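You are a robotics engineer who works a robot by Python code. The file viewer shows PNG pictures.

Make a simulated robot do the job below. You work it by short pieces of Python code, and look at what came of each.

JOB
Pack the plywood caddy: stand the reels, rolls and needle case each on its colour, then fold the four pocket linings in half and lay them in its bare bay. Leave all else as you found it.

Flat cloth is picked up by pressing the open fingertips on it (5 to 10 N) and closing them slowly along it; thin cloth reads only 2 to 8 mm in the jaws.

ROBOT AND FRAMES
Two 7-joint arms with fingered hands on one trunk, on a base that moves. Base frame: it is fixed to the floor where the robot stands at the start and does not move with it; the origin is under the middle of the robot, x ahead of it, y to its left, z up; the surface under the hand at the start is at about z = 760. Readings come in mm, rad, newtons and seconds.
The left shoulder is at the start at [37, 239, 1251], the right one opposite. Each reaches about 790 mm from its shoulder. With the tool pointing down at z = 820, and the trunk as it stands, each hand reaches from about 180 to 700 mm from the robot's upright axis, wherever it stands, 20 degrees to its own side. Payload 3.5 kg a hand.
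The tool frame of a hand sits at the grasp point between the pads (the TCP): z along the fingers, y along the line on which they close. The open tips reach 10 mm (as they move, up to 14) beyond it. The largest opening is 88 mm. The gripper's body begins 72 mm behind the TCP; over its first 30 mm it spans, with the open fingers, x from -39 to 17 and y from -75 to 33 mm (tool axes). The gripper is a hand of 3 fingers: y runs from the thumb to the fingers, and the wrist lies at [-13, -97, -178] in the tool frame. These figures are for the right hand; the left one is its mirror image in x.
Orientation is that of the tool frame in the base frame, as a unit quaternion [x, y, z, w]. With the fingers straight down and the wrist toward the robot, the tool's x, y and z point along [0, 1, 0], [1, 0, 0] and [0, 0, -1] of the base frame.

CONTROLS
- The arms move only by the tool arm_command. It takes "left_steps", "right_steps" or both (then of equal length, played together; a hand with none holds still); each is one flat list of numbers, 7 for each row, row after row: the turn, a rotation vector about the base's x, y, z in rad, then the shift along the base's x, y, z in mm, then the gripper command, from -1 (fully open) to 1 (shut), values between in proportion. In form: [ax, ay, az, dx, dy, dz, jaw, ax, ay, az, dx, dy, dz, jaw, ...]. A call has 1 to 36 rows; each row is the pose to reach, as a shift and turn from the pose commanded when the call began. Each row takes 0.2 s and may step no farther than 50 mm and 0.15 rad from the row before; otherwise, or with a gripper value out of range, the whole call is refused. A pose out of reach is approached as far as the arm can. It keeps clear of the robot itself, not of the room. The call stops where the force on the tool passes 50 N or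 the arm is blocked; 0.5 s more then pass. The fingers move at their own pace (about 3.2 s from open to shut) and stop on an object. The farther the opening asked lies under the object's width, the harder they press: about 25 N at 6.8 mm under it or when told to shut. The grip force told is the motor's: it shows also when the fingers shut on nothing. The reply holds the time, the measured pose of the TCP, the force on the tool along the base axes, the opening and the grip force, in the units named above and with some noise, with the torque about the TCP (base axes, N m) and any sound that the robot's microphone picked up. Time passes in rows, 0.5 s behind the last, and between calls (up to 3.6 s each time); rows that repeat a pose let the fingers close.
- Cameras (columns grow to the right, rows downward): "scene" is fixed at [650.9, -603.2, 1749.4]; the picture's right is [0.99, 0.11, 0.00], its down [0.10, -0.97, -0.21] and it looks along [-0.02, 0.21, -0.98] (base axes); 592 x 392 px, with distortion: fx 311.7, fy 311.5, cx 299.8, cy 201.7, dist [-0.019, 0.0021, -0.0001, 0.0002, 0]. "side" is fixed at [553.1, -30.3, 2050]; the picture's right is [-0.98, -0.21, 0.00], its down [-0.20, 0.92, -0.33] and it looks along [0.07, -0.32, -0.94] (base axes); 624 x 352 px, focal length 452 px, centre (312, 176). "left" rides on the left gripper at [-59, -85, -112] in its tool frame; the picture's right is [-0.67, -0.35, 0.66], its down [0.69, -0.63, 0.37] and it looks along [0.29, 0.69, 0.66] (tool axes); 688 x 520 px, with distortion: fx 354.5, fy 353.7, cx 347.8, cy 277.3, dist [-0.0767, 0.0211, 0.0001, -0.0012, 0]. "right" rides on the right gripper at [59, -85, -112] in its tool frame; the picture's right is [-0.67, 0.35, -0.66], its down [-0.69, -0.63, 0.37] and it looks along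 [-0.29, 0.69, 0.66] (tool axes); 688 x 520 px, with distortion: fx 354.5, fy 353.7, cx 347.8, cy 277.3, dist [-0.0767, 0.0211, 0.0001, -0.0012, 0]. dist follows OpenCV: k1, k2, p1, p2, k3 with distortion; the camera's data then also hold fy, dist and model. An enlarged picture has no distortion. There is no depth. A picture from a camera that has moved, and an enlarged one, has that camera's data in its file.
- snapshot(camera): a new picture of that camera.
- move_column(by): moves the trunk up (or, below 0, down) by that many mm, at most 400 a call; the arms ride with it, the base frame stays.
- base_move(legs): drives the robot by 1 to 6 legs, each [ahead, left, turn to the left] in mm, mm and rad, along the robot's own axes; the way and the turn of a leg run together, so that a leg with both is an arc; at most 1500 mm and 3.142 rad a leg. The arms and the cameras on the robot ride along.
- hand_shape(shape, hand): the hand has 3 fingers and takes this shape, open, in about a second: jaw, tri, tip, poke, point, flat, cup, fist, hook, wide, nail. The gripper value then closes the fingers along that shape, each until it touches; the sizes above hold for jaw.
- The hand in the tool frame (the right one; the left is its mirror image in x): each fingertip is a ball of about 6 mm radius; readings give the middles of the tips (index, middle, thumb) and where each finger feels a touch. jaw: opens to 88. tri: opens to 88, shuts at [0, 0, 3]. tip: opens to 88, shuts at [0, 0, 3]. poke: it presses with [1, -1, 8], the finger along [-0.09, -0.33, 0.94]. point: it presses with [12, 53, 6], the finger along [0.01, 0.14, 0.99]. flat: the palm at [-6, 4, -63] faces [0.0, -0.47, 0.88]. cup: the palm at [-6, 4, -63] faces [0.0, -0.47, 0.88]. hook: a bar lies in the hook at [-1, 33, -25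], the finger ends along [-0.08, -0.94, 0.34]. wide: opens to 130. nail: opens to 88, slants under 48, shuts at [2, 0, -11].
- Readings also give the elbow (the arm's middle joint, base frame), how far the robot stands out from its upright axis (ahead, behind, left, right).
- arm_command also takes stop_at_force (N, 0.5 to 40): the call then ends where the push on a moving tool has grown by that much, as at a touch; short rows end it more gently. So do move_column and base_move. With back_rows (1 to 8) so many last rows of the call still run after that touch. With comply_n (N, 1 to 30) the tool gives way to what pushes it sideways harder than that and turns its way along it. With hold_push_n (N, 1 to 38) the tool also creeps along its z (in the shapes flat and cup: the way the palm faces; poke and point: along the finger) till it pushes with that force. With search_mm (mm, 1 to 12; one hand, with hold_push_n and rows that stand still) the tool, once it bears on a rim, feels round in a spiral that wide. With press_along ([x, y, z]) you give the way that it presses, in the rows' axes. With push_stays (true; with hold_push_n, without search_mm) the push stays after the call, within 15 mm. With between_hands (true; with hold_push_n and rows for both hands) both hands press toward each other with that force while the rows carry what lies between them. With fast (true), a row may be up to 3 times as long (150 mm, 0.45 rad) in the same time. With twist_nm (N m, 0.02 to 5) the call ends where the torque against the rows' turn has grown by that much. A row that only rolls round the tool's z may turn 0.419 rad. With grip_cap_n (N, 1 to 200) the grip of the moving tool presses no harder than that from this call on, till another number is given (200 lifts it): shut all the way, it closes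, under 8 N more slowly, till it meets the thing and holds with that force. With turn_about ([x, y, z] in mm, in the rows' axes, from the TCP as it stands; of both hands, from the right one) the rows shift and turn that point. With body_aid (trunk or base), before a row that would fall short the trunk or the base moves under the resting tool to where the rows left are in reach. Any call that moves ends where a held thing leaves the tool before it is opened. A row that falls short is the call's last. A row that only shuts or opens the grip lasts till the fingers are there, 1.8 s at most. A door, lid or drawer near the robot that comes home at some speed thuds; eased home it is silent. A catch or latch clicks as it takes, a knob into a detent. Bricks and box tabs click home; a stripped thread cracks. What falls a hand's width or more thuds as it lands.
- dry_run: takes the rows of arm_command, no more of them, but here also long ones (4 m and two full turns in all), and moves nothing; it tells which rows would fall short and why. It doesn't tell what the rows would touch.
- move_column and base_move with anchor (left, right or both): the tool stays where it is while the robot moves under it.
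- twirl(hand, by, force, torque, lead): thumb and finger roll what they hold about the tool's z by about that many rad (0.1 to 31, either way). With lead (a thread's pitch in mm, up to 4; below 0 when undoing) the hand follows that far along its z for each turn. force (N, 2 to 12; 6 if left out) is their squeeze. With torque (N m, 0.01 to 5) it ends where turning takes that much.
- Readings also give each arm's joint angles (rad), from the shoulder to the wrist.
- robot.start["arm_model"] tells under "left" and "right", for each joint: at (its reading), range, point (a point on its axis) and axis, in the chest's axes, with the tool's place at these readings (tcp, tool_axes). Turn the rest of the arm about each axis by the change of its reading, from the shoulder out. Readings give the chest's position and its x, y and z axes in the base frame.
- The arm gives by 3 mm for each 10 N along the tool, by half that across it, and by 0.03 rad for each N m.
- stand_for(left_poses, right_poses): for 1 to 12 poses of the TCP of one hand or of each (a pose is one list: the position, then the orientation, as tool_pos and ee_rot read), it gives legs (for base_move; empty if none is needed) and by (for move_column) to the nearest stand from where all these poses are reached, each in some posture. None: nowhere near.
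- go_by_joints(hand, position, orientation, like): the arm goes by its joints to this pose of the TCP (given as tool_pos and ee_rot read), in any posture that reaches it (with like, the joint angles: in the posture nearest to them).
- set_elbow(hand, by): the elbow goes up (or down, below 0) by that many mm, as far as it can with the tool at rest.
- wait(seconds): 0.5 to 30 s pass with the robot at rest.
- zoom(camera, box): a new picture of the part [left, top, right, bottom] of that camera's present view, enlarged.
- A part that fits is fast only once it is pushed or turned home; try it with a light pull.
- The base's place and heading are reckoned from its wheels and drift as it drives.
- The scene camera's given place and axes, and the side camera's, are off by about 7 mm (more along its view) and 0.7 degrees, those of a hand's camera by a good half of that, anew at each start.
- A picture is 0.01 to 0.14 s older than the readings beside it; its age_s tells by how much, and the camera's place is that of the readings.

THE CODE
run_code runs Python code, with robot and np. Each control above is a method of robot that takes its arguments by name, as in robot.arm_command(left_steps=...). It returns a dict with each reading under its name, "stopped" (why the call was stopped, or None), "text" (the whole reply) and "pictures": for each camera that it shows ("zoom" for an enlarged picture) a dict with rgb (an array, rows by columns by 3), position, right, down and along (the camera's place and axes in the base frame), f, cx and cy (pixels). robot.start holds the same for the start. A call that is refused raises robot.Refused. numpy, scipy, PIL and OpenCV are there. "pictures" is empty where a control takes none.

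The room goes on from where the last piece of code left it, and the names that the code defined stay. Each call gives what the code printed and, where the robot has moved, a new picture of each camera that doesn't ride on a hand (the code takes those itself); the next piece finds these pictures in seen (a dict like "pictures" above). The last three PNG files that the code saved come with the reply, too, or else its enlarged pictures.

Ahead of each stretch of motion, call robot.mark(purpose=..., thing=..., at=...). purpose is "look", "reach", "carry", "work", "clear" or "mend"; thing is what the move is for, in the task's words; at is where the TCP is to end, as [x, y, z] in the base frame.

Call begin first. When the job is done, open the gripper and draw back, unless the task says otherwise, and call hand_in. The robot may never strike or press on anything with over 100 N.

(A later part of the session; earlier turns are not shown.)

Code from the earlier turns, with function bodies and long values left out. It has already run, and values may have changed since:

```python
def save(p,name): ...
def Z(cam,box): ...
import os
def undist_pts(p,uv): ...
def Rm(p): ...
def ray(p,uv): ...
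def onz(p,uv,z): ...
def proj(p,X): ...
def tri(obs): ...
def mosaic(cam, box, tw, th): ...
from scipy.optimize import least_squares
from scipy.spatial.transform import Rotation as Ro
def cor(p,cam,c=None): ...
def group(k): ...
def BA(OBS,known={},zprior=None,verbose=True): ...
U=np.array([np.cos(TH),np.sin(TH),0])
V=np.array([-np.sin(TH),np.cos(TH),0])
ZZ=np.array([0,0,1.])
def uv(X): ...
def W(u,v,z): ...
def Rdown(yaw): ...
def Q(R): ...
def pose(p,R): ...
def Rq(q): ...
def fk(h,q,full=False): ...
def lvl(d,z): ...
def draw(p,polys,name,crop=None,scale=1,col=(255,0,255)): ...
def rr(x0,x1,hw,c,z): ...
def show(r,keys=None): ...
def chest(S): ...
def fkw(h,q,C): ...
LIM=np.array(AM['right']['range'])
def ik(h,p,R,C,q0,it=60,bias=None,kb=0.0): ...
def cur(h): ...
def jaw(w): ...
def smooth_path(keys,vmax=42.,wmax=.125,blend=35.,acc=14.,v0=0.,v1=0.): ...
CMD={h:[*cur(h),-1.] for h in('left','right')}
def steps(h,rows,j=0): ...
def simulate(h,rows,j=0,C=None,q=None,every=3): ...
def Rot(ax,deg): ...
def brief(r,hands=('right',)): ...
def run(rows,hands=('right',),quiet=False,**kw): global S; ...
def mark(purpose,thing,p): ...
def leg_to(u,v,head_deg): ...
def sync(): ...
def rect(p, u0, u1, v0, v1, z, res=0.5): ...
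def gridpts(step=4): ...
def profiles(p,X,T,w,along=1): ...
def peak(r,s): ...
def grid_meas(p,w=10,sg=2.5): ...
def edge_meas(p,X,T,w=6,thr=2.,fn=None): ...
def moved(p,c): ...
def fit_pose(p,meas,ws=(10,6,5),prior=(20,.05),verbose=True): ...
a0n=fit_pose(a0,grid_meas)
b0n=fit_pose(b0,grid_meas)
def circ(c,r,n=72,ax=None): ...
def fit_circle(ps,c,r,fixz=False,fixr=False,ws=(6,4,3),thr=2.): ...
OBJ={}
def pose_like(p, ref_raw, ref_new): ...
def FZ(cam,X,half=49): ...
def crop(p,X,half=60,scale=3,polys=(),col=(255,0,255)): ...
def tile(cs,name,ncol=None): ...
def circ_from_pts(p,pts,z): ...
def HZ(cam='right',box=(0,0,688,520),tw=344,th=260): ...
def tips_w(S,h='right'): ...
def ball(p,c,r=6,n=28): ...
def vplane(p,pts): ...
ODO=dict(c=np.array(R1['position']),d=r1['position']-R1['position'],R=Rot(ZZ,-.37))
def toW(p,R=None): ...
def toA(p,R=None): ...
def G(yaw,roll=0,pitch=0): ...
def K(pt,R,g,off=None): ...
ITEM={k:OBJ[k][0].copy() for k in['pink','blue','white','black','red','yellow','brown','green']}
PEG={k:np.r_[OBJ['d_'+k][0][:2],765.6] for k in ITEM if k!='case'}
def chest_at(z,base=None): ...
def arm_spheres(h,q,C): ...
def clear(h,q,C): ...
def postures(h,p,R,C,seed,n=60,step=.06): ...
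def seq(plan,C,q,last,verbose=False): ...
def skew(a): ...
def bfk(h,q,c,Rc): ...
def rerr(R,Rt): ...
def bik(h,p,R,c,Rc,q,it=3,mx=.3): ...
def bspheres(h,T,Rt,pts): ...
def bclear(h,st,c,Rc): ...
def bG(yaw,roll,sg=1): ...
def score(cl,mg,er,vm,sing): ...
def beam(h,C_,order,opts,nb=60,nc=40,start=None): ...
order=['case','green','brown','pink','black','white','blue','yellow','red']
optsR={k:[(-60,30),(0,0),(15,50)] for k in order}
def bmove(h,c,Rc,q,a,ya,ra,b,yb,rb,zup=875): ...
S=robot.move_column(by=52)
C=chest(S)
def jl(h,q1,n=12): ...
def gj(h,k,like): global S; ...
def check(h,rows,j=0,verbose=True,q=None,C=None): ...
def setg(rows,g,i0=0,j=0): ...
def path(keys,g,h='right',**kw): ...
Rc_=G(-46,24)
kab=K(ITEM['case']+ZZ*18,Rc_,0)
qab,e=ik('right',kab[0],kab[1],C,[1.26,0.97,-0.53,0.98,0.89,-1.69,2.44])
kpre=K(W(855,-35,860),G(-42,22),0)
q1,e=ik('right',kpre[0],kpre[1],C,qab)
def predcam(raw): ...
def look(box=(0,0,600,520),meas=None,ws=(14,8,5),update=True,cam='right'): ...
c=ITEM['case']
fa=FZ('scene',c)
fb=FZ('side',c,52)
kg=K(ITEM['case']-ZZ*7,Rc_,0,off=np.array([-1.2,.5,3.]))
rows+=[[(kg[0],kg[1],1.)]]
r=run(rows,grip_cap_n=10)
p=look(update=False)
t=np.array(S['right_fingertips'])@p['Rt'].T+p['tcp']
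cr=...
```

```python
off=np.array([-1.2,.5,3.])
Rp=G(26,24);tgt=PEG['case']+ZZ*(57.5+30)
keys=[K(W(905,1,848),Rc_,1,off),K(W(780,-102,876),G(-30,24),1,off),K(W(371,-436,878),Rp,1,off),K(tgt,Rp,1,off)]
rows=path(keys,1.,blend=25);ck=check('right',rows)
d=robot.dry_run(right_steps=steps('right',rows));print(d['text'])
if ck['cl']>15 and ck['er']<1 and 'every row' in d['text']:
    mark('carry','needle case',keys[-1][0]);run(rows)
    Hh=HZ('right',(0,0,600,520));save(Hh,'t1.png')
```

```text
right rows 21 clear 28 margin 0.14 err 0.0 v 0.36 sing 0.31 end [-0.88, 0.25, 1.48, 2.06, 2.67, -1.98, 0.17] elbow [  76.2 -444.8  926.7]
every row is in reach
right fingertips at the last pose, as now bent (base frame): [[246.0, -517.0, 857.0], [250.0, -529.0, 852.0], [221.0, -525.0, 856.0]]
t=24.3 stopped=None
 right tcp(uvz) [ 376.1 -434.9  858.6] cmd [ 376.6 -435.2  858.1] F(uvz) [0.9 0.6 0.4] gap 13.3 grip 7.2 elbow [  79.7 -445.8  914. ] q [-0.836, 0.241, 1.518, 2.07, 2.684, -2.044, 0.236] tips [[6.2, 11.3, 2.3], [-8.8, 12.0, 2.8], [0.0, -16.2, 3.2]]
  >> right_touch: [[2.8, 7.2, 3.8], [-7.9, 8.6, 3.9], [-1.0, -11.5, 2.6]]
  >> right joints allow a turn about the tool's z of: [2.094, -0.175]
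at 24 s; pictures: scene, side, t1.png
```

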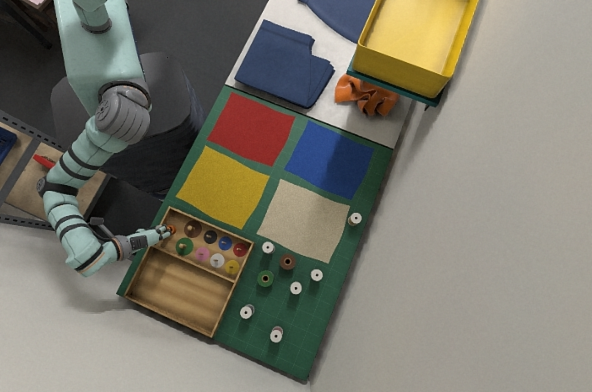

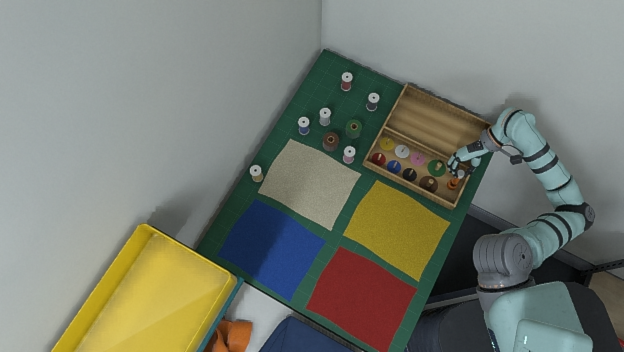

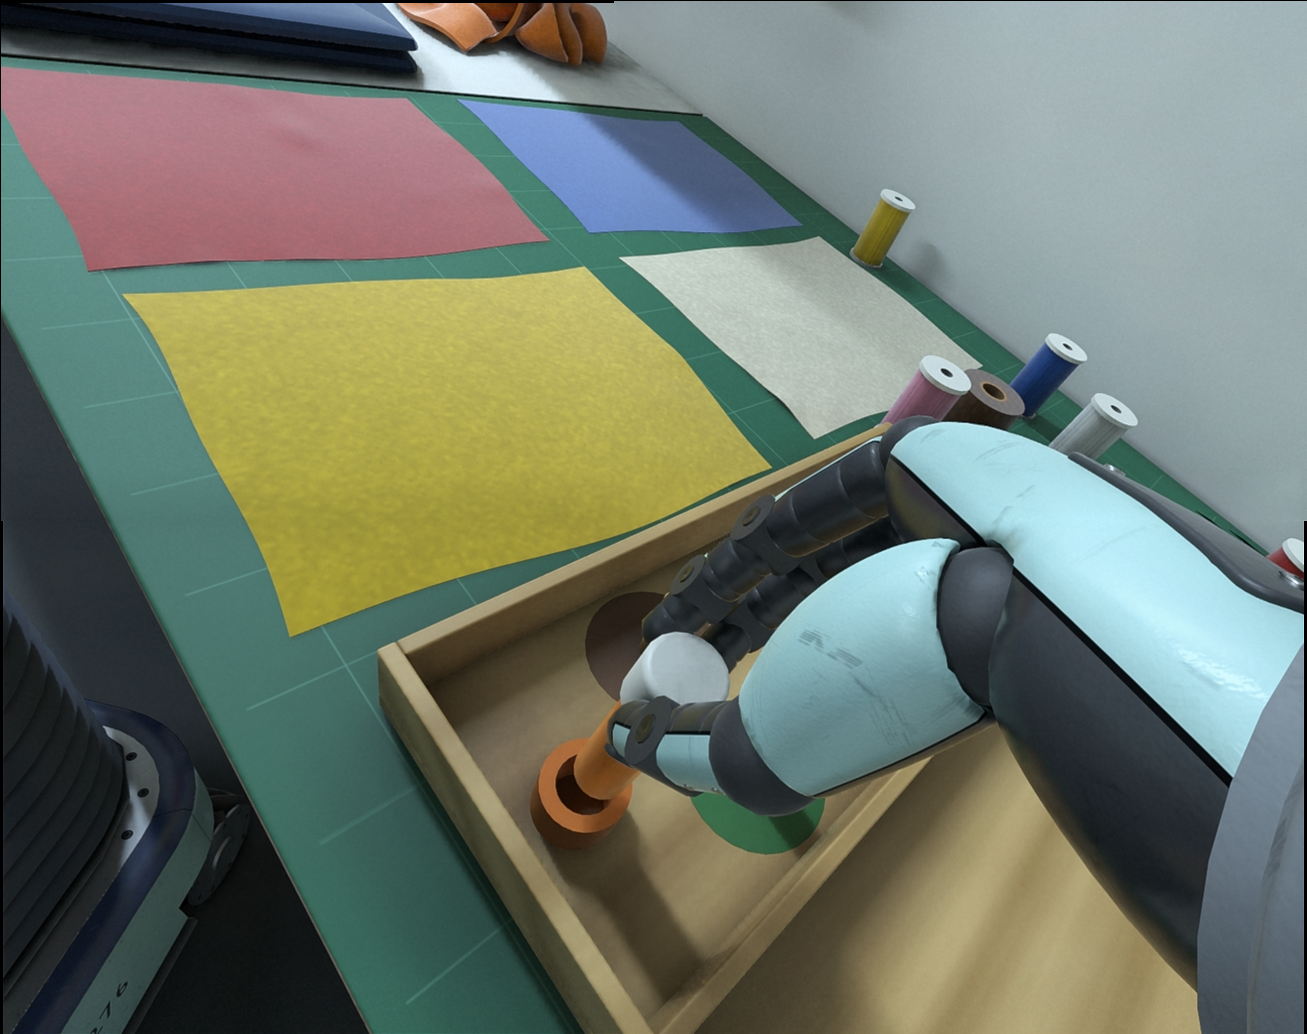

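```python
def scene_meas(p,w):
    X,m,n=grid_meas(p,w);Xs=[X];ms=[m];ns=[n]
    for c,r in REFC:
        Xc,T=circ(c,r,60);ok,mm,nn=edge_meas(p,Xc,T,min(w,7),4.)
        Xs.append(Xc[ok]);ms.append(mm[ok]);ns.append(nn[ok])
    return np.concatenate(Xs),np.concatenate(ms),np.concatenate(ns)
REFC=[OBJ[k] for k in OBJ if k[:2]=='d_']+[(PEG['case']+ZZ*18,14.6)]
def sil(p,base,ax,parts,step=1.5):
    """outline points of stacked cylinders; parts: (z0,z1,r,what)"""
    Xs=[];Ts=[];o=np.array(p['position'])
    for z0,z1,r,what in parts:
        d=o-base;d=d-ax*(d@ax);D=np.linalg.norm(d);d/=D;e=np.cross(ax,d);a=np.arccos(min(r/D,1))
        if 's' in what:
            zz=np.arange(z0+1,z1-.9,step)
            for sg in(1,-1):
                Xs.append(base+zz[:,None]*ax+r*(np.cos(a)*d+sg*np.sin(a)*e));Ts.append(np.tile(ax,(len(zz),1)))
        for ch,z,an in(('t',z1,np.linspace(-np.pi,np.pi,48,endpoint=False)),('b',z0,np.linspace(-1.35,1.35,26)),('f',z1,np.linspace(np.pi-1.4,np.pi+1.4,26))):
            if ch in what:
                Xs.append(base+z*ax+r*(np.cos(an)[:,None]*d+np.sin(an)[:,None]*e));Ts.append(-np.sin(an)[:,None]*d+np.cos(an)[:,None]*e)
    return np.concatenate(Xs),np.concatenate(Ts)
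MODEL={'case':[(0,50.5,8.5,'sb'),(50.5,64.5,10.6,'sbf')],
       'reel':[(0,2.5,16.5,'b'),(55.5,58,16.5,'tb'),(57,58,4.1,'t')],
       'roll':[(0,38,23.9,'stb'),(37,38,8.3,'t')]}
def axis(x):
    a=ZZ+U*x[3]+V*x[4];return a/np.linalg.norm(a)
def fit_obj(ps,base,ax,parts,ws=(9,6,4,3),prior=(4,.06),thr=3.):
    x0=np.r_[base,ax@U/ax[2],ax@V/ax[2]];x=x0.copy();hmid=parts[-1][1]-8
    top0=base+ax*hmid
    for w in ws:
        M=[edge_meas(p,*sil(p,x[:3],axis(x),parts),max(3,w*p.get('wk',1)),thr) for p in ps]
        def f(x):
            return np.concatenate([((proj(p,sil(p,x[:3],axis(x),parts)[0])-m)*n).sum(1)[ok]*p.get('wt',1) for p,(ok,m,n) in zip(ps,M)]+[(x[:3]+axis(x)*hmid-top0)/prior[0],(x[3:]-x0[3:])/prior[1]])
        s=least_squares(f,x,loss='cauchy',f_scale=.7,x_scale=[1,1,1,.02,.02]);x=s.x
    sd=np.sqrt(np.diag(np.linalg.inv(s.jac.T@s.jac)))
    print(' obj base',uv(x[:3]),'tilt deg',np.degrees(x[3:]),'inliers',int((np.abs(s.fun)<1).sum()),'/',len(s.fun),'sd',np.round(sd[:3],2).tolist())
    return x[:3],axis(x)
def views(X):
    fa=FZ('scene',X);fb=FZ('side',X,52)
    for f in(fa,fb): f['wk']=.6
    return fa,fb
def show_obj(p,fa,fb,base,ax,parts,extra=(),name='t1.png'):
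    c=base+ax*22
    tile([crop(p,c,150,2,[sil(p,base,ax,parts,3)[0]]+list(extra))]+[crop(f,c,75,4,[sil(f,base,ax,parts,3)[0]]+list(extra)) for f in(fa,fb)],name)
p=look(meas=scene_meas)
base=p['tcp']+p['Rt']@off-ZZ*57.5
fa,fb=views(base)
b,ax=fit_obj([p,fa,fb],base,ZZ,MODEL['case'])
show_obj(p,fa,fb,b,ax,MODEL['case'],[circ(PEG['case']+ZZ*18,9.4,24)[0],circ(PEG['case']+ZZ*18,14.6,24)[0]])
```

```text
n 467 med 0.2 sd [0.12, 0.15, 0.13]
 cam err vs map [ 4.3 -4.4  0.3] [-0.07, 0.21, 0.0]
 tcp world [ 373.6 -440.2  856.7] offset [-2.5 -5.3 -1.9] map said [ 369.8 -435.6  856.7]
 obj base [ 372.3 -439.1  795.3] tilt deg [ 1.4 -2. ] inliers 161 / 271 sd [0.21, 0.12, 0.14]
at 24 s; pictures: t1.png
```

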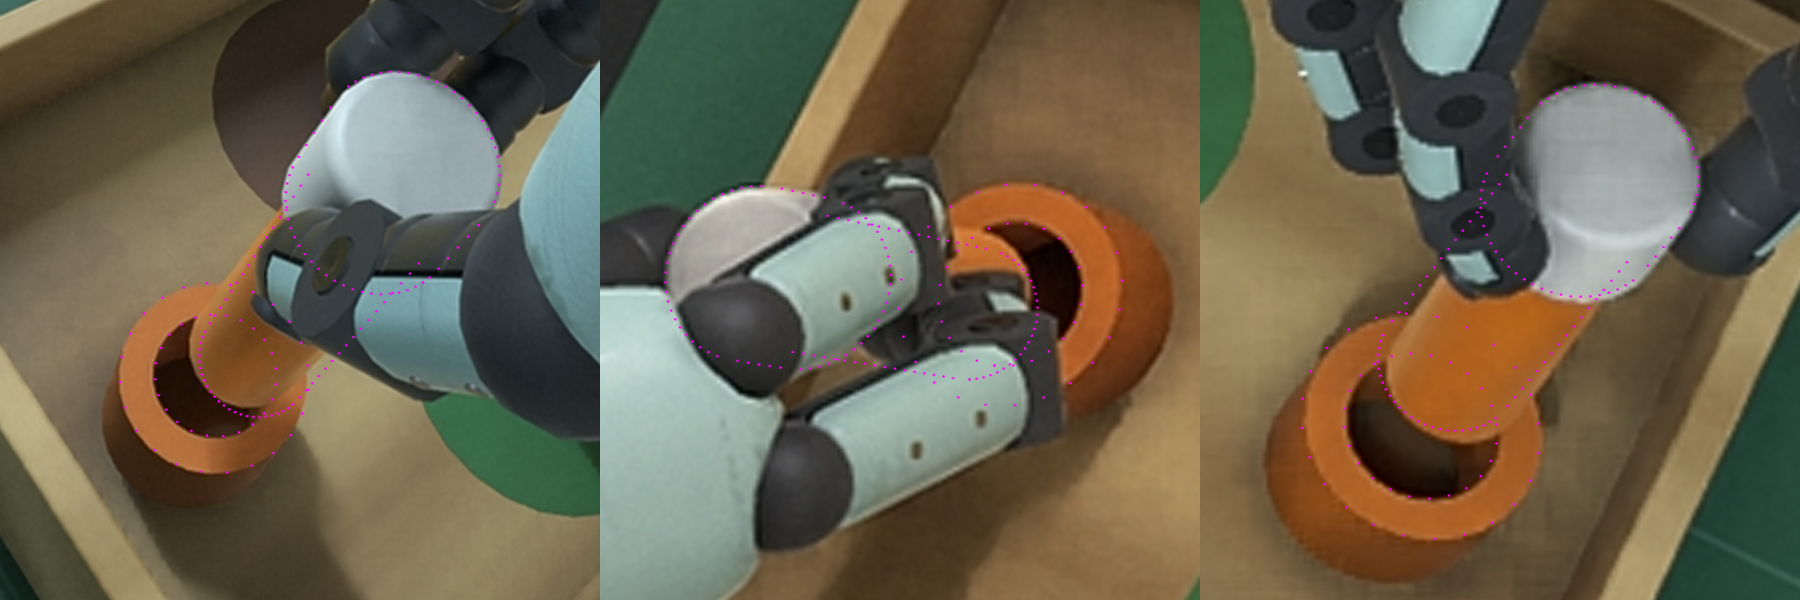

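```python
ODO['R']=Rot(ZZ,-.1)
MODEL['case']=[(0.6,50.5,8.0,'sb'),(50.5,64.0,10.45,'sbf')]
b,ax=fit_obj([p,fa,fb],b,ax,MODEL['case'],ws=(4,3,3))
show_obj(p,fa,fb,b,ax,MODEL['case'],name='t2.png')
def align(p,b,ax,target,h='right'):
    """TCP pose (arm frame) that puts the held thing's base at target, upright"""
    rv=np.cross(ax,ZZ);Rfix=Ro.from_rotvec(rv/np.linalg.norm(rv)*np.arcsin(np.linalg.norm(rv))).as_matrix()
    tw=target+Rfix@(p['tcp']-b);dp=ODO['R'].T@(tw-p['tcp'])
    return (CMD[h][0]+dp,Rfix@CMD[h][1],CMD[h][2])
k1=align(p,b,ax,PEG['case']+ZZ*23);k2=align(p,b,ax,PEG['case']-ZZ*1.0)
print(uv(k1[0]),uv(k2[0]))
rows=path([k1],1.,vmax=5,wmax=.02,acc=4)
rows+=[[(k1[0]+(k2[0]-k1[0])*t,k2[1],1.)] for t in np.linspace(0,1,7)[1:]]
ck=check('right',rows)
mark('carry','needle case',k2[0]);r=run(rows,stop_at_force=6)
p=look(meas=scene_meas);base=p['tcp']+p['Rt']@off-ZZ*57.5
fa,fb=views(base);b,ax=fit_obj([p,fa,fb],base,ZZ,MODEL['case']);show_obj(p,fa,fb,b,ax,MODEL['case'])
```

```text
obj base [ 371.6 -438.3  796.2] tilt deg [ 2.2 -2.9] inliers 179 / 253 sd [0.13, 0.12, 0.12]
[ 373.4 -429.4  850.5] [ 373.4 -429.4  826.5]
right rows 10 clear 68 margin 0.20 err 0.0 v 0.02 sing 1.63 end [-0.74, 0.16, 1.51, 2.12, 2.56, -2.06, 0.19] elbow [  77.2 -422.9  882.1]
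t=26.8 stopped=None
 right tcp(uvz) [ 373.  -428.8  828.3] cmd [ 373.4 -429.4  826.5] F(uvz) [1.  0.2 2.5] gap 14.0 grip 9.7 elbow [  77.2 -423.6  882. ] q [-0.745, 0.155, 1.518, 2.126, 2.571, -2.063, 0.192] tips [[6.2, 11.3, 2.3], [-9.6, 11.9, 2.6], [0.0, -16.2, 3.2]]
  >> right_touch: [[2.5, 6.6, 2.9], [-8.7, 8.7, 3.3], [-1.5, -11.3, 2.4]]
  >> right joints allow a turn about the tool's z of: [1.047, -0.524]
 n 421 med 0.25 sd [0.11, 0.13, 0.12]
 cam err vs map [0.2 0.8 0.3] [-0.09, 0.21, -0.27]
 tcp world [ 370.3 -433.9  826.3] offset [-2.6 -5.1 -2. ] map said [ 370.4 -434.2  826.4]
 obj base [ 369.6 -435.5  766.7] tilt deg [0.9 0.1] inliers 181 / 249 sd [0.18, 0.17, 0.13]
at 27 s; pictures: scene, side, t2.png, t1.png
```

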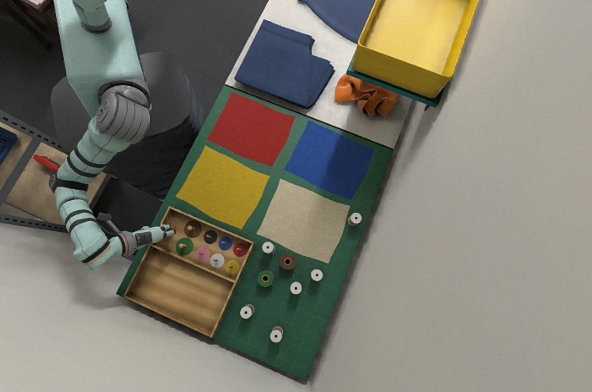

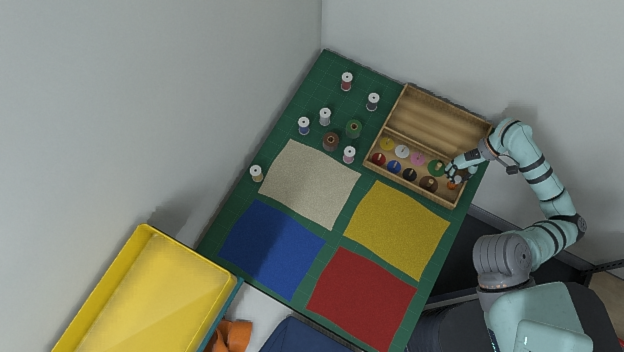

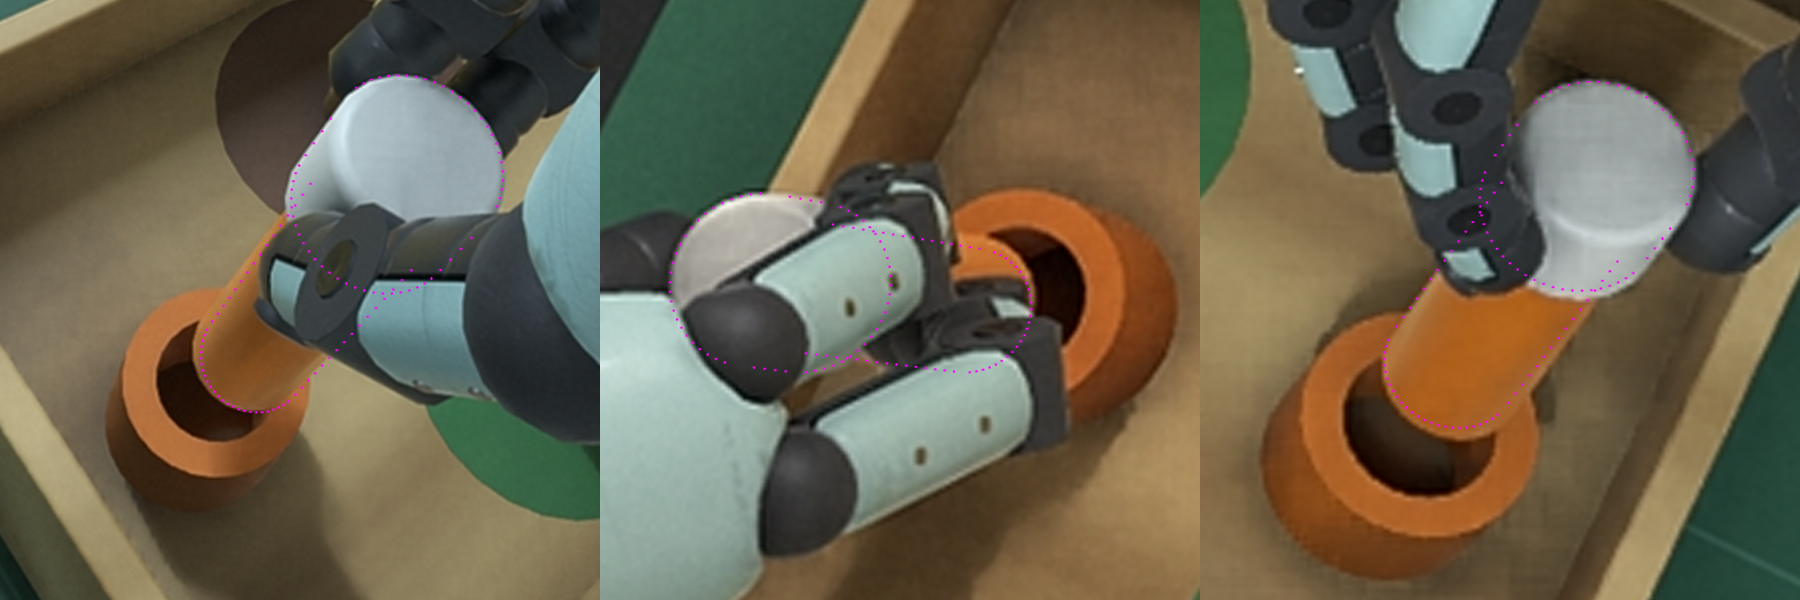

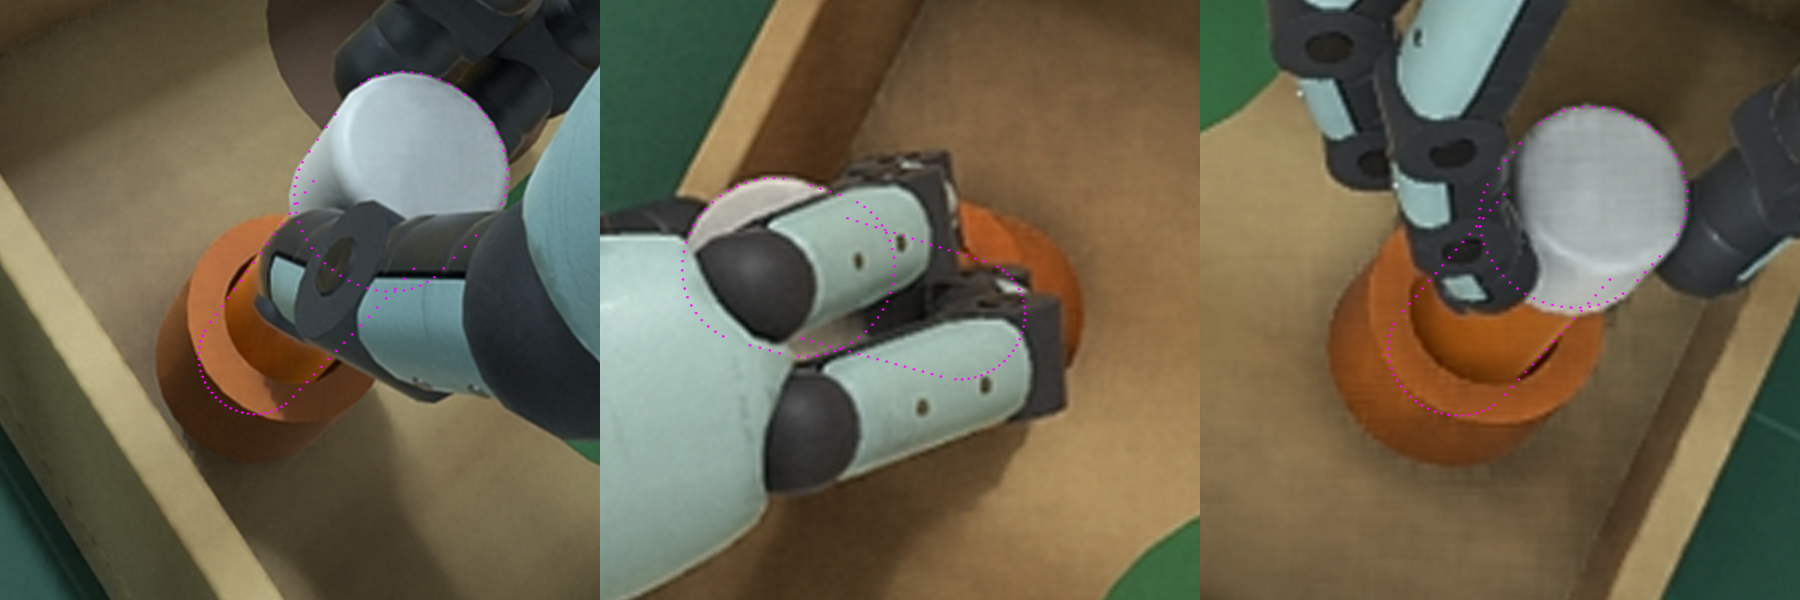

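```python
def yawroll(R):
    y=uv(R[:,1]);yaw=np.degrees(np.arctan2(y[1],y[0]));z=G(yaw).T@R[:,2];return yaw,np.degrees(np.arctan2(z[0],z[2]))
def replan(rest,**kw):
    pw,Rw=toW(CMD['right'][0],CMD['right'][1]);y,ro=yawroll(Rw)
    sc,h=beam('right',chest(S),rest,optsR,start=(np.array(S['right_joint angles']),pw,y,ro),**{**dict(nb=30,nc=25),**kw});print(round(sc,2),h);return h
optsR['green']=[(-30,25),(0,0),(0,25)]
hist=replan(order[1:])
ODO.update(d=W(-2.6,-4.7,-1.6),c=W(600,-400,820))
DEPTH={k:9. for k in ITEM};OFF=np.array([-1.3,0,3.2])
def pick_rows(k,yaw,roll,release=None,zup=872,opening=None):
    R=G(yaw,roll);g=jaw(opening or (68 if k in('green','brown') else 52));top=ITEM[k];gp=top-ZZ*DEPTH[k]
    p0,R0_,_=CMD['right'];rows=[]
    if release: rows=[[(p0,R0_,jaw(release))]]
    up=(np.r_[p0[:2],zup+6],R0_,g)
    keys=[up,K(np.r_[gp[:2],zup-8],R,g,OFF),K(gp,R,g,OFF)]
    body=path(keys,g,blend=22)
    if release:
        for i,row in enumerate(body):
            if row[0][0][2]<p0[2]+24 and i<4: body[i][0]=(row[0][0],row[0][1],jaw(release))
    return rows+body+[[(keys[-1][0],keys[-1][1],1.)]]
def do(rows,purpose,thing,minclear=15,**kw):
    ck=check('right',rows);d=robot.dry_run(right_steps=steps('right',rows[:36]))
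    if ck['cl']<minclear or ck['er']>1 or 'every row' not in d['text']: print('NOT RUN',d['text']);return None
    mark(purpose,thing,rows[-1][0][0]);return run(rows,**kw)
def let_go_and_pick(prev,k,yaw,roll,release,**kw):
    rows=pick_rows(k,yaw,roll,release,**kw)
    ck=check('right',rows);d=robot.dry_run(right_steps=steps('right',rows[:36]))
    if ck['cl']<15 or ck['er']>1 or 'every row' not in d['text']: print('NOT RUN',d['text']);return None
    mark('clear',prev,rows[0][0][0]);run(rows[:1],quiet=True);print(' released, gap',S['right_finger_gap'],S.get('right_touch'))
    mark('reach',NAME[k],rows[-1][0][0]);return run(rows[1:],grip_cap_n=12)
NAME={k:k+(' roll' if k in('green','brown') else ' reel') for k in ITEM};NAME['case']='needle case'
for row in pick_rows('green',hist[0][1],0,38): print(uv(row[0][0]),round(row[0][2],2))
```

```text
0.82 [('green', -30, 0, 15, 1.19, 35), ('brown', -51, 0, 25, 0.82, 48), ('pink', 4, 0, 22, 0.82, 33), ('black', -22, 0, 32, 1.4, 44), ('white', -13, 0, 46, 1.4, 60), ('blue', 11, 0, 35, 1.34, 59), ('yellow', -1, 28, 18, 1.21, 50), ('red', -49, 26, 37, 1.4, 44)]
[ 373.4 -429.4  826.5] 0.14
[ 373.4 -429.4  837.1] 0.14
[ 373.4 -429.5  861.5] -0.55
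[ 394.1 -430.6  877.4] -0.55
[ 434.6 -432.8  876.3] -0.55
[ 475.1 -435.1  875.2] -0.55
[ 515.5 -437.3  874.2] -0.55
[ 556.  -439.6  873.1] -0.55
[ 596.5 -441.8  872. ] -0.55
[ 637.  -444.1  870.9] -0.55
[ 677.4 -446.3  869.8] -0.55
[ 712.1 -448.2  862.9] -0.55
[ 713.4 -448.3  826.3] -0.55
[ 713.4 -448.3  801.9] -0.55
[ 713.4 -448.3  791.3] -0.55
[ 713.4 -448.3  791.3] 1.0
at 27 s; pictures: none, as the robot has not moved
```

```python
def pick_rows(k,yaw,roll,release=None,zup=872,opening=None):
    R=G(yaw,roll);g=jaw(opening or (68 if k in('green','brown') else 53));top=ITEM[k];gp=top-ZZ*DEPTH[k]
    p0,R0_,_=CMD['right'];rows=[]
    if release: rows=[[(p0,R0_,jaw(release))]]
    keys=[(np.r_[p0[:2],zup+10],R0_,g),K(np.r_[gp[:2],zup],R,g,OFF),K(gp,R,g,OFF)]
    body=path(keys,g,blend=36,vmax=38,acc=11)
    if release:
        for i,row in enumerate(body):
            if row[0][0][2]<p0[2]+36 and i<4: body[i][0]=(row[0][0],row[0][1],jaw(release))
    return rows+body+[[(keys[-1][0],keys[-1][1],1.)]]
def held_view(k,target=None,verbose=True):
    global p,b,ax,fa,fb
    p=look(meas=scene_meas);kind='roll' if k in('green','brown') else 'reel';Hh=38 if kind=='roll' else 58
    base=p['tcp']+p['Rt']@OFF-ZZ*(Hh-DEPTH[k]);fa,fb=views(base)
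    b,ax=fit_obj([p,fa,fb],base,ZZ,MODEL[kind])
    ex=[np.array([PEG[k],PEG[k]+ZZ*35])] if target else []
    show_obj(p,fa,fb,b,ax,MODEL[kind],ex)
    if target: print(' base minus peg',uv(b-PEG[k]))
REFC=[OBJ[k] for k in OBJ if k[:2]=='d_']
r=let_go_and_pick('needle case','green',-25,0,38)
if r: held_view('green');print('was',uv(ITEM['green']))
```

```text
right rows 18 clear 41 margin 0.21 err 0.0 v 0.16 sing 0.75 end [-0.39, 1.03, 0.88, 1.67, 1.23, -1.52, 1.2] elbow [ 342.2 -477.3  924.9]
 released, gap 38.1 None
t=33.7 stopped=None
 right tcp(uvz) [ 713.  -448.8  790.9] cmd [ 713.3 -448.2  791.3] F(uvz) [0.5 0.3 1.3] gap 39.2 grip 12.1 elbow [ 341.1 -482.7  928. ] q [-0.422, 1.038, 0.901, 1.693, 1.244, -1.522, 1.218] tips [[4.6, 24.8, 3.6], [-8.6, 24.0, 3.1], [0.1, -28.4, 2.0]]
  >> right_touch: [[4.6, 21.5, 3.3], [-7.4, 21.1, 3.4], [0.9, -25.1, 2.5]]
  >> right joints allow a turn about the tool's z of: [1.396, -2.094]
 n 317 med 0.17 sd [0.12, 0.11, 0.05]
 cam err vs map [ 0.4 -0.  -0.4] [-0.07, 0.11, -0.35]
 tcp world [ 710.  -454.2  788.9] offset [-3.1 -5.4 -2. ] map said [ 710.4 -453.7  789.3]
 obj base [ 708.8 -453.5  757.8] tilt deg [0.4 0. ] inliers 291 / 309 sd [0.07, 0.09, 0.11]
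was [ 710.1 -454.3  795.5]
at 34 s; pictures: scene, side, t1.png
```

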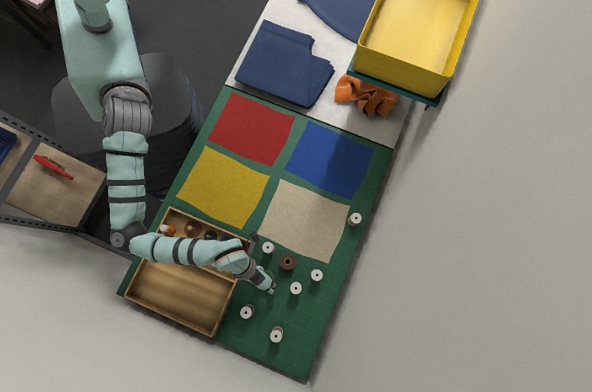

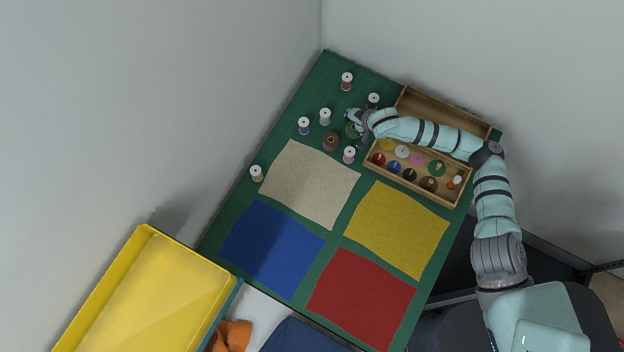

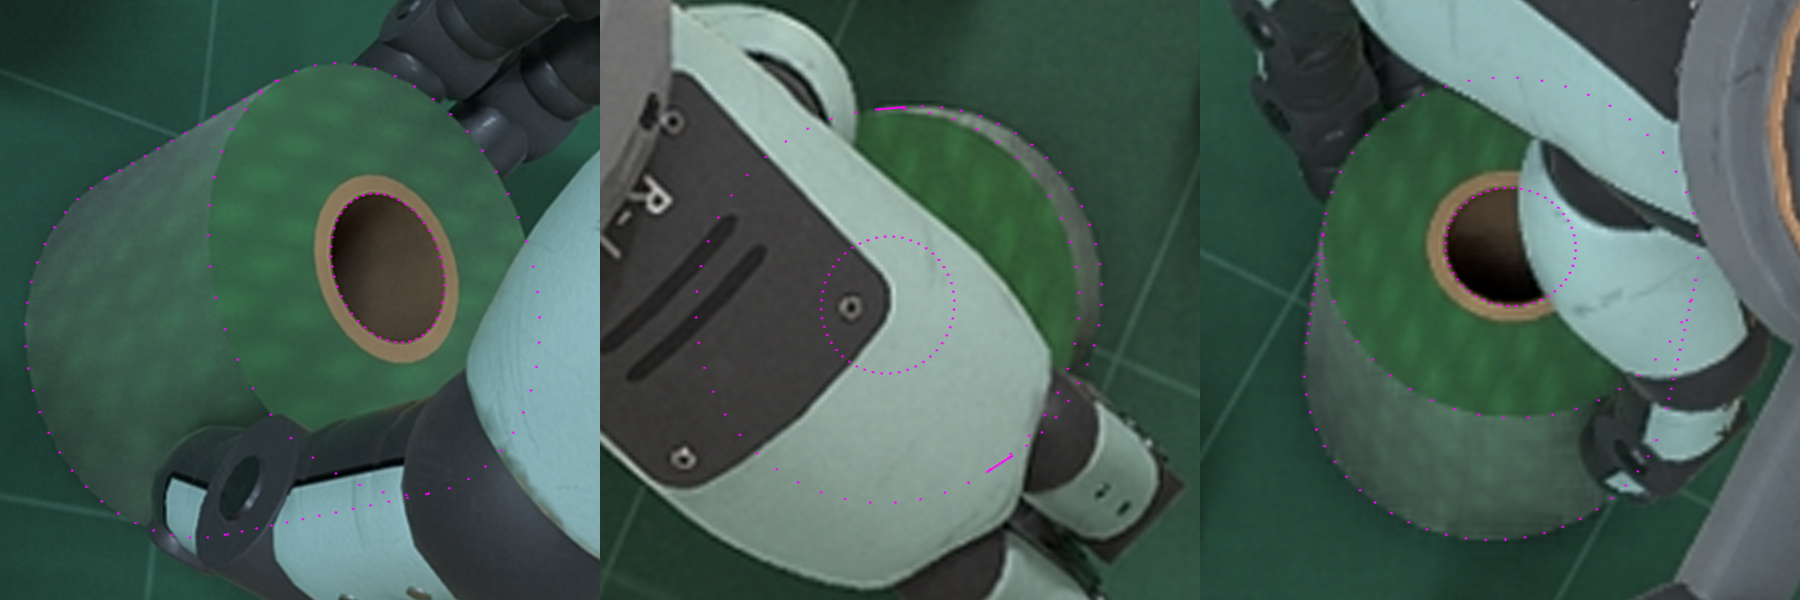

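```python
PEGH={k:(31. if k in('green','brown') else 36.5) for k in ITEM}
def carry(k,yaw,zbase=832,via=None):
    global HOLD
    bt=p['Rt'].T@(b-p['tcp']);at=p['Rt'].T@ax;HOLD=(bt,at)
    y0,ro=yawroll(p['Rt'])
    def KB(pt,R):
        a=R@at;rv=np.cross(a,ZZ);R=Ro.from_rotvec(rv).as_matrix()@R
        return K(pt,R,1.,bt)
    R1_=G(yaw,ro);p0,R0_,_=CMD['right']
    keys=[(p0+ZZ*(zbase+6-b[2]),R0_,1.)]+([KB(np.r_[via[0][:2],zbase+6],G(via[1],ro))] if via else [])+[KB(np.r_[PEG[k][:2],zbase+6],R1_),KB(PEG[k]+ZZ*(PEGH[k]+7),R1_)]
    rows=path(keys,1.,blend=30,vmax=36,acc=10)
    return do(rows,'carry',NAME[k])
r=carry('green',15)
if r: held_view('green',True)
```

```text
right rows 14 clear 47 margin 0.26 err 0.0 v 0.15 sing 0.75 end [-0.73, 0.23, 1.52, 2.25, 2.05, -1.77, 0.2] elbow [  96.  -436.9  884.3]
t=37.1 stopped=None
 right tcp(uvz) [ 435.  -460.6  837.6] cmd [ 435.6 -460.5  836.7] F(uvz) [-1.2  0.8  0. ] gap 38.1 grip 8.7 elbow [  96.1 -437.8  883. ] q [-0.726, 0.232, 1.532, 2.262, 2.066, -1.777, 0.202] tips [[4.6, 23.7, 3.6], [-10.0, 24.2, 2.8], [0.1, -30.3, 1.6]]
  >> right_touch: [[5.0, 20.2, 3.7], [-7.1, 19.5, 3.4], [0.4, -25.9, 2.3]]
  >> right joints allow a turn about the tool's z of: [0.698, -1.396]
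 n 563 med 0.23 sd [0.14, 0.12, 0.09]
 cam err vs map [0.5 0.5 0.4] [-0.05, 0.09, -0.32]
 tcp world [ 432.  -465.6  835.9] offset [-3.  -5.  -1.7] map said [ 431.9 -465.5  835.6]
 obj base [ 431.1 -467.   804.2] tilt deg [-0.1  1.5] inliers 335 / 357 sd [0.09, 0.07, 0.07]
 base minus peg [-0.2 -1.4 38.6]
at 37 s; pictures: scene, side, t1.png
```

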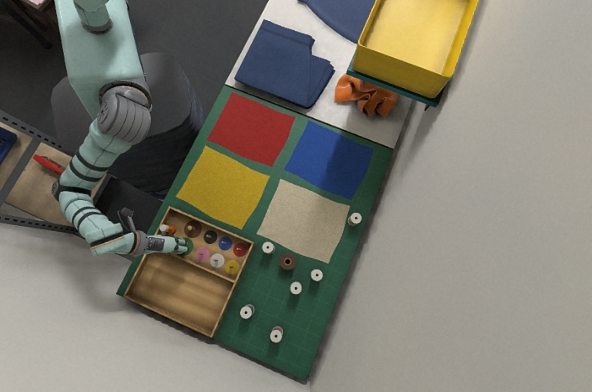

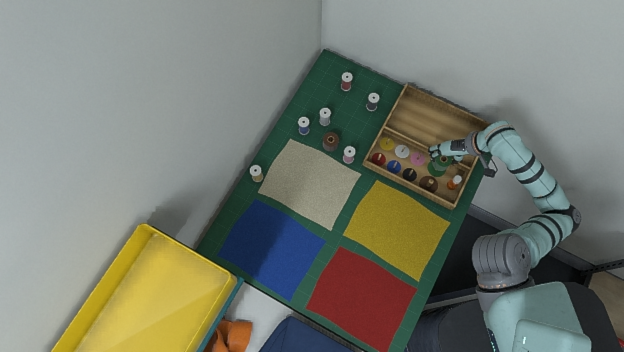

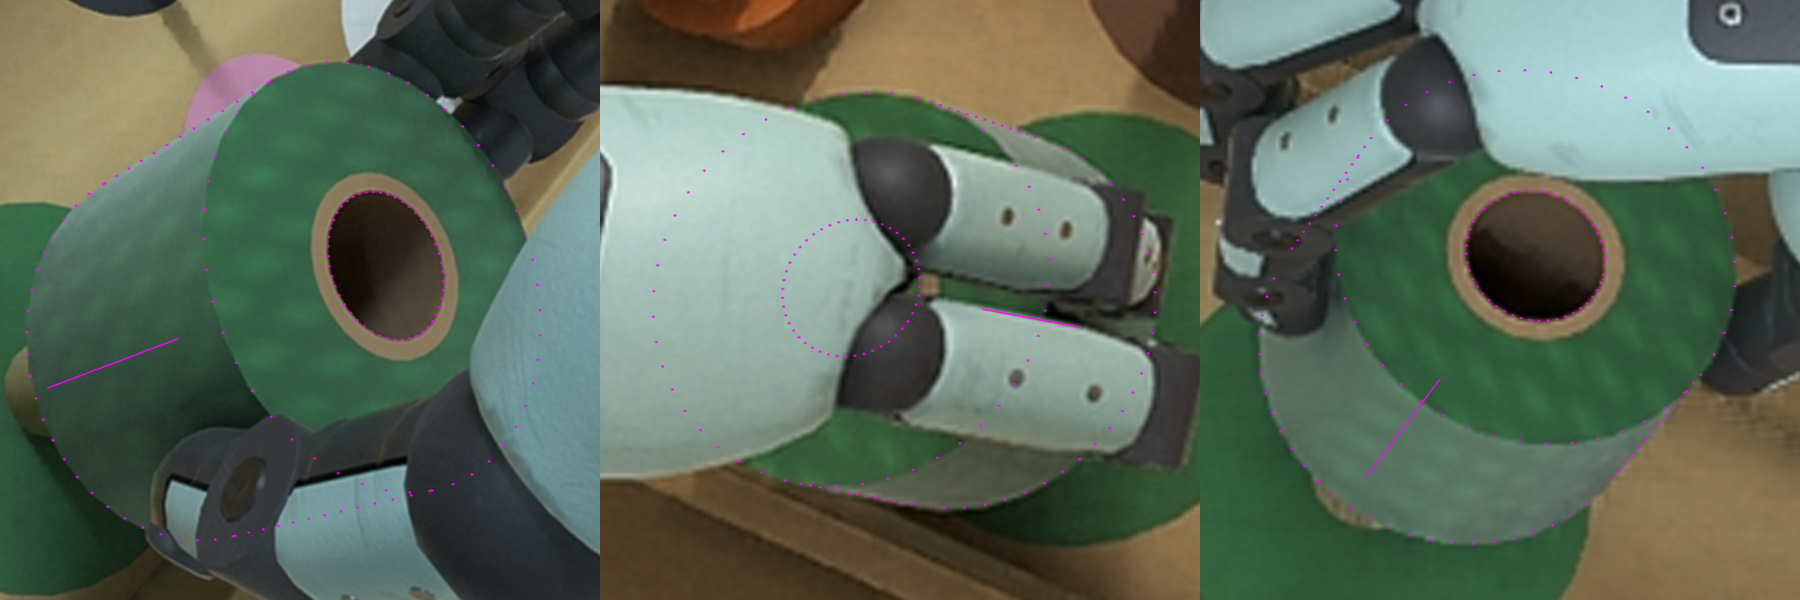

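```python
def seat(k):
    lag=cur('right')[0]-CMD['right'][0]
    k1=align(p,b,ax,PEG[k]+ZZ*(PEGH[k]+3));k2=align(p,b,ax,PEG[k]-ZZ*1.0)
    k1=(k1[0]+.5*lag,)+k1[1:];k2=(k2[0]+.5*lag,)+k2[1:]
    rows=path([k1],1.,vmax=4,wmax=.02,acc=4)
    rows+=[[(k1[0]+(k2[0]-k1[0])*t,k2[1],1.)] for t in np.linspace(0,1,10)[1:]]
    r=do(rows,'carry',NAME[k],stop_at_force=6)
    if r: held_view(k,True)
seat('green')
```

```text
right rows 11 clear 50 margin 0.27 err 0.0 v 0.02 sing 1.64 end [-0.63, 0.17, 1.47, 2.22, 1.98, -1.78, 0.13] elbow [  99.7 -416.1  852.4]
t=39.7 stopped=None
 right tcp(uvz) [ 435.2 -459.9  798.7] cmd [ 435.5 -460.   797.6] F(uvz) [-1.5  0.9  2.8] gap 38.5 grip 9.3 elbow [  99.5 -418.   854. ] q [-0.637, 0.166, 1.478, 2.225, 1.99, -1.787, 0.127] tips [[5.9, 24.2, 4.7], [-10.0, 24.2, 2.8], [0.1, -30.3, 1.6]]
  >> right_touch: [[5.0, 19.9, 4.0], [-8.2, 19.7, 2.5], [1.3, -26.0, 1.7]]
  >> right joints allow a turn about the tool's z of: [0.873, -4.363]
 n 453 med 0.2 sd [0.11, 0.1, 0.06]
 cam err vs map [0.5 0.5 0.1] [-0.05, 0.13, -0.31]
 tcp world [ 432.4 -465.   796.9] offset [-2.9 -5.1 -1.8] map said [ 432.3 -464.9  797. ]
 obj base [ 431.2 -465.1  765.7] tilt deg [-0.1 -0.1] inliers 325 / 355 sd [0.1, 0.07, 0.08]
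 base minus peg [-0.1  0.5  0.1]
at 40 s; pictures: scene, side, t1.png
```

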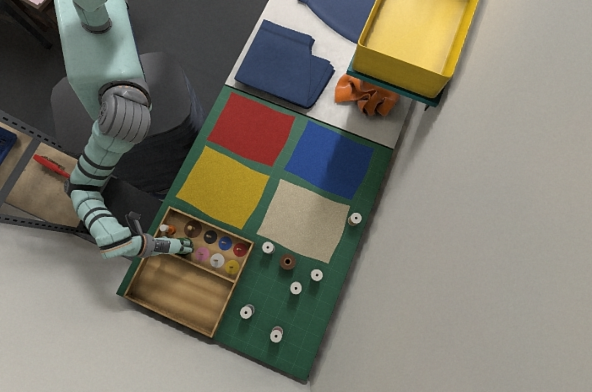

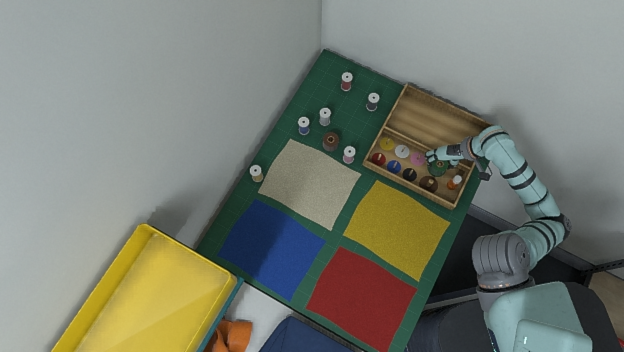

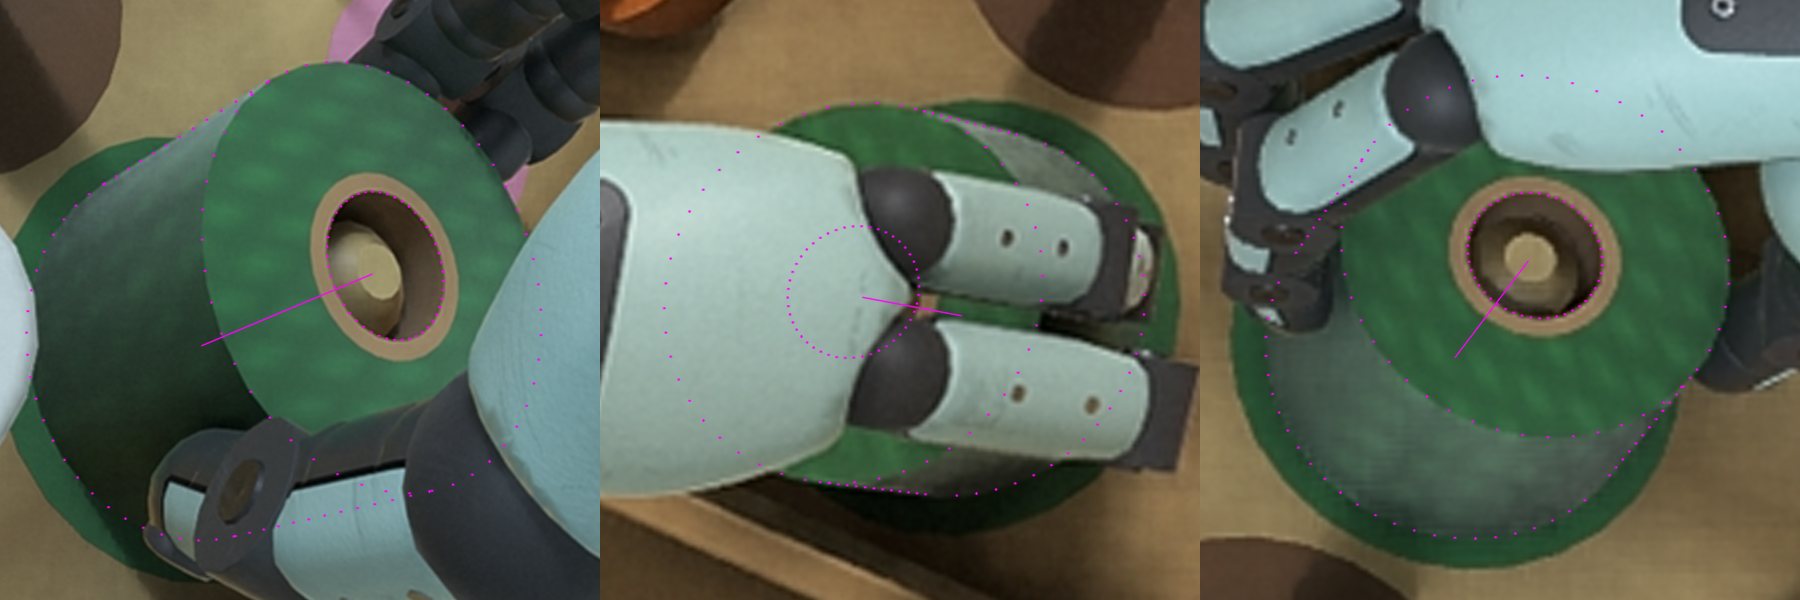

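```python
optsR['brown']=[(12,35),(0,0),(10,24)]
hist=replan(order[2:])
cs=[]
for k in('red','yellow','blue'):
    for f in(a0n,b0n): cs.append(crop(f,PEG[k]+ZZ*25,30,5,[[PEG[k]+ZZ*h] for h in(0,30,36,42)]+[sil(f,PEG[k],ZZ,[(0,30,3,'s')],3)[0]]))
tile(cs,'t2.png',6)
```

```text
0.77 [('brown', 14, 0, 24, 0.77, 24), ('pink', 9, 0, 17, 0.77, 27), ('black', -28, 0, 23, 1.4, 47), ('white', 17, 0, 23, 1.4, 56), ('blue', 3, 0, 18, 1.37, 59), ('yellow', -6, 26, -7, 1.15, 56), ('red', -60, 22, 4, 1.39, 55)]
at 40 s; pictures: t2.png
```

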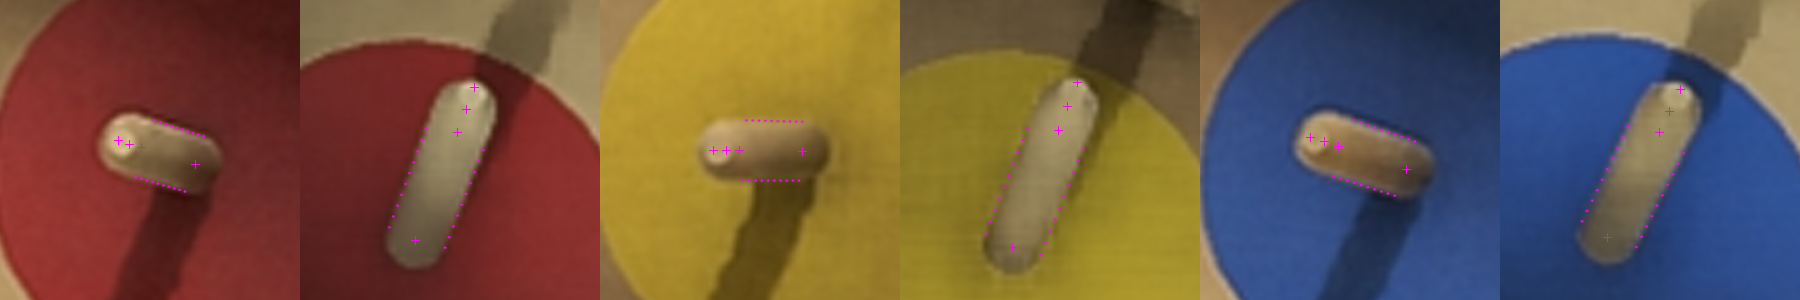

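```python
PEGH={k:(36. if k in('green','brown') else 40.) for k in ITEM}
ODO.update(d=W(-2.9,-5.1,-1.8),c=W(600,-430,820))
def gripped_ok(k):
    return r and not r['stopped'] and S.get('right_touch') is not None and len(S['right_touch'])>=2 and abs(np.degrees(np.arccos(ax[2])))<4 and np.linalg.norm((b-ITEM[k])[:2])<5
r=let_go_and_pick('green roll','brown',18,0,60)
if r:
    held_view('brown');os.replace('t1.png','t0.png')
    if gripped_ok('brown'):
        r=carry('brown',20,zbase=828)
        if r: held_view('brown',True)
```

```text
right rows 19 clear 28 margin 0.28 err 0.0 v 0.12 sing 0.66 end [-0.18, 1.08, 0.82, 1.47, 1.58, -1.38, 0.29] elbow [ 386.4 -451.6  912.8]
 released, gap 60.5 None
t=46.6 stopped=None
 right tcp(uvz) [ 754.2 -375.9  791.1] cmd [ 754.3 -375.3  791.5] F(uvz) [-0.2 -0.5 -0.5] gap 40.2 grip 11.9 elbow [ 385.3 -455.9  914. ] q [-0.199, 1.086, 0.833, 1.492, 1.583, -1.386, 0.298] tips [[5.3, 24.5, 3.2], [-9.1, 24.9, 3.5], [1.0, -28.2, 3.1]]
  >> right_touch: [[4.4, 21.4, 3.0], [-8.3, 21.2, 1.9], [-0.6, -23.8, 1.8]]
  >> right joints allow a turn about the tool's z of: [1.92, -1.396]
 n 281 med 0.15 sd [0.16, 0.12, 0.12]
 cam err vs map [ 0.1  0.3 -0.6] [-0.03, -0.06, -0.28]
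 tcp world [ 751.5 -381.5  788.8] offset [-2.8 -5.7 -2.3] map said [ 751.4 -381.3  789.3]
 obj base [ 751.6 -383.3  757.5] tilt deg [-0.1  0.3] inliers 248 / 302 sd [0.12, 0.07, 0.1]
right rows 15 clear 33 margin 0.07 err 0.0 v 0.15 sing 0.68 end [-0.78, 0.23, 1.45, 2.44, 2.04, -1.7, 0.28] elbow [  89.1 -439.4  896.2]
t=49.9 stopped=None
 right tcp(uvz) [ 433.8 -398.5  842.9] cmd [ 434.2 -398.8  842.2] F(uvz) [-0.8 -0.5  1.1] gap 39.5 grip 11.9 elbow [  89.7 -440.8  895. ] q [-0.777, 0.236, 1.466, 2.45, 2.054, -1.712, 0.297] tips [[4.5, 24.0, 2.8], [-9.5, 23.8, 3.5], [-0.1, -27.9, 2.0]]
  >> right_touch: [[3.6, 20.7, 2.9], [-8.6, 20.1, 2.0], [0.2, -25.7, 2.2]]
  >> right joints allow a turn about the tool's z of: [0.175, -1.571]
 n 410 med 0.29 sd [0.14, 0.11, 0.09]
 cam err vs map [0.3 0.3 0.5] [-0.01, 0.05, -0.32]
 tcp world [ 431.  -403.8  841. ] offset [-2.8 -5.3 -1.9] map said [ 431.  -403.6  840.6]
 obj base [ 430.4 -406.4  809.7] tilt deg [0.2 0.6] inliers 290 / 316 sd [0.09, 0.06, 0.07]
 base minus peg [-1.  -0.8 44.1]
at 50 s; pictures: scene, side, t0.png, t1.png
```

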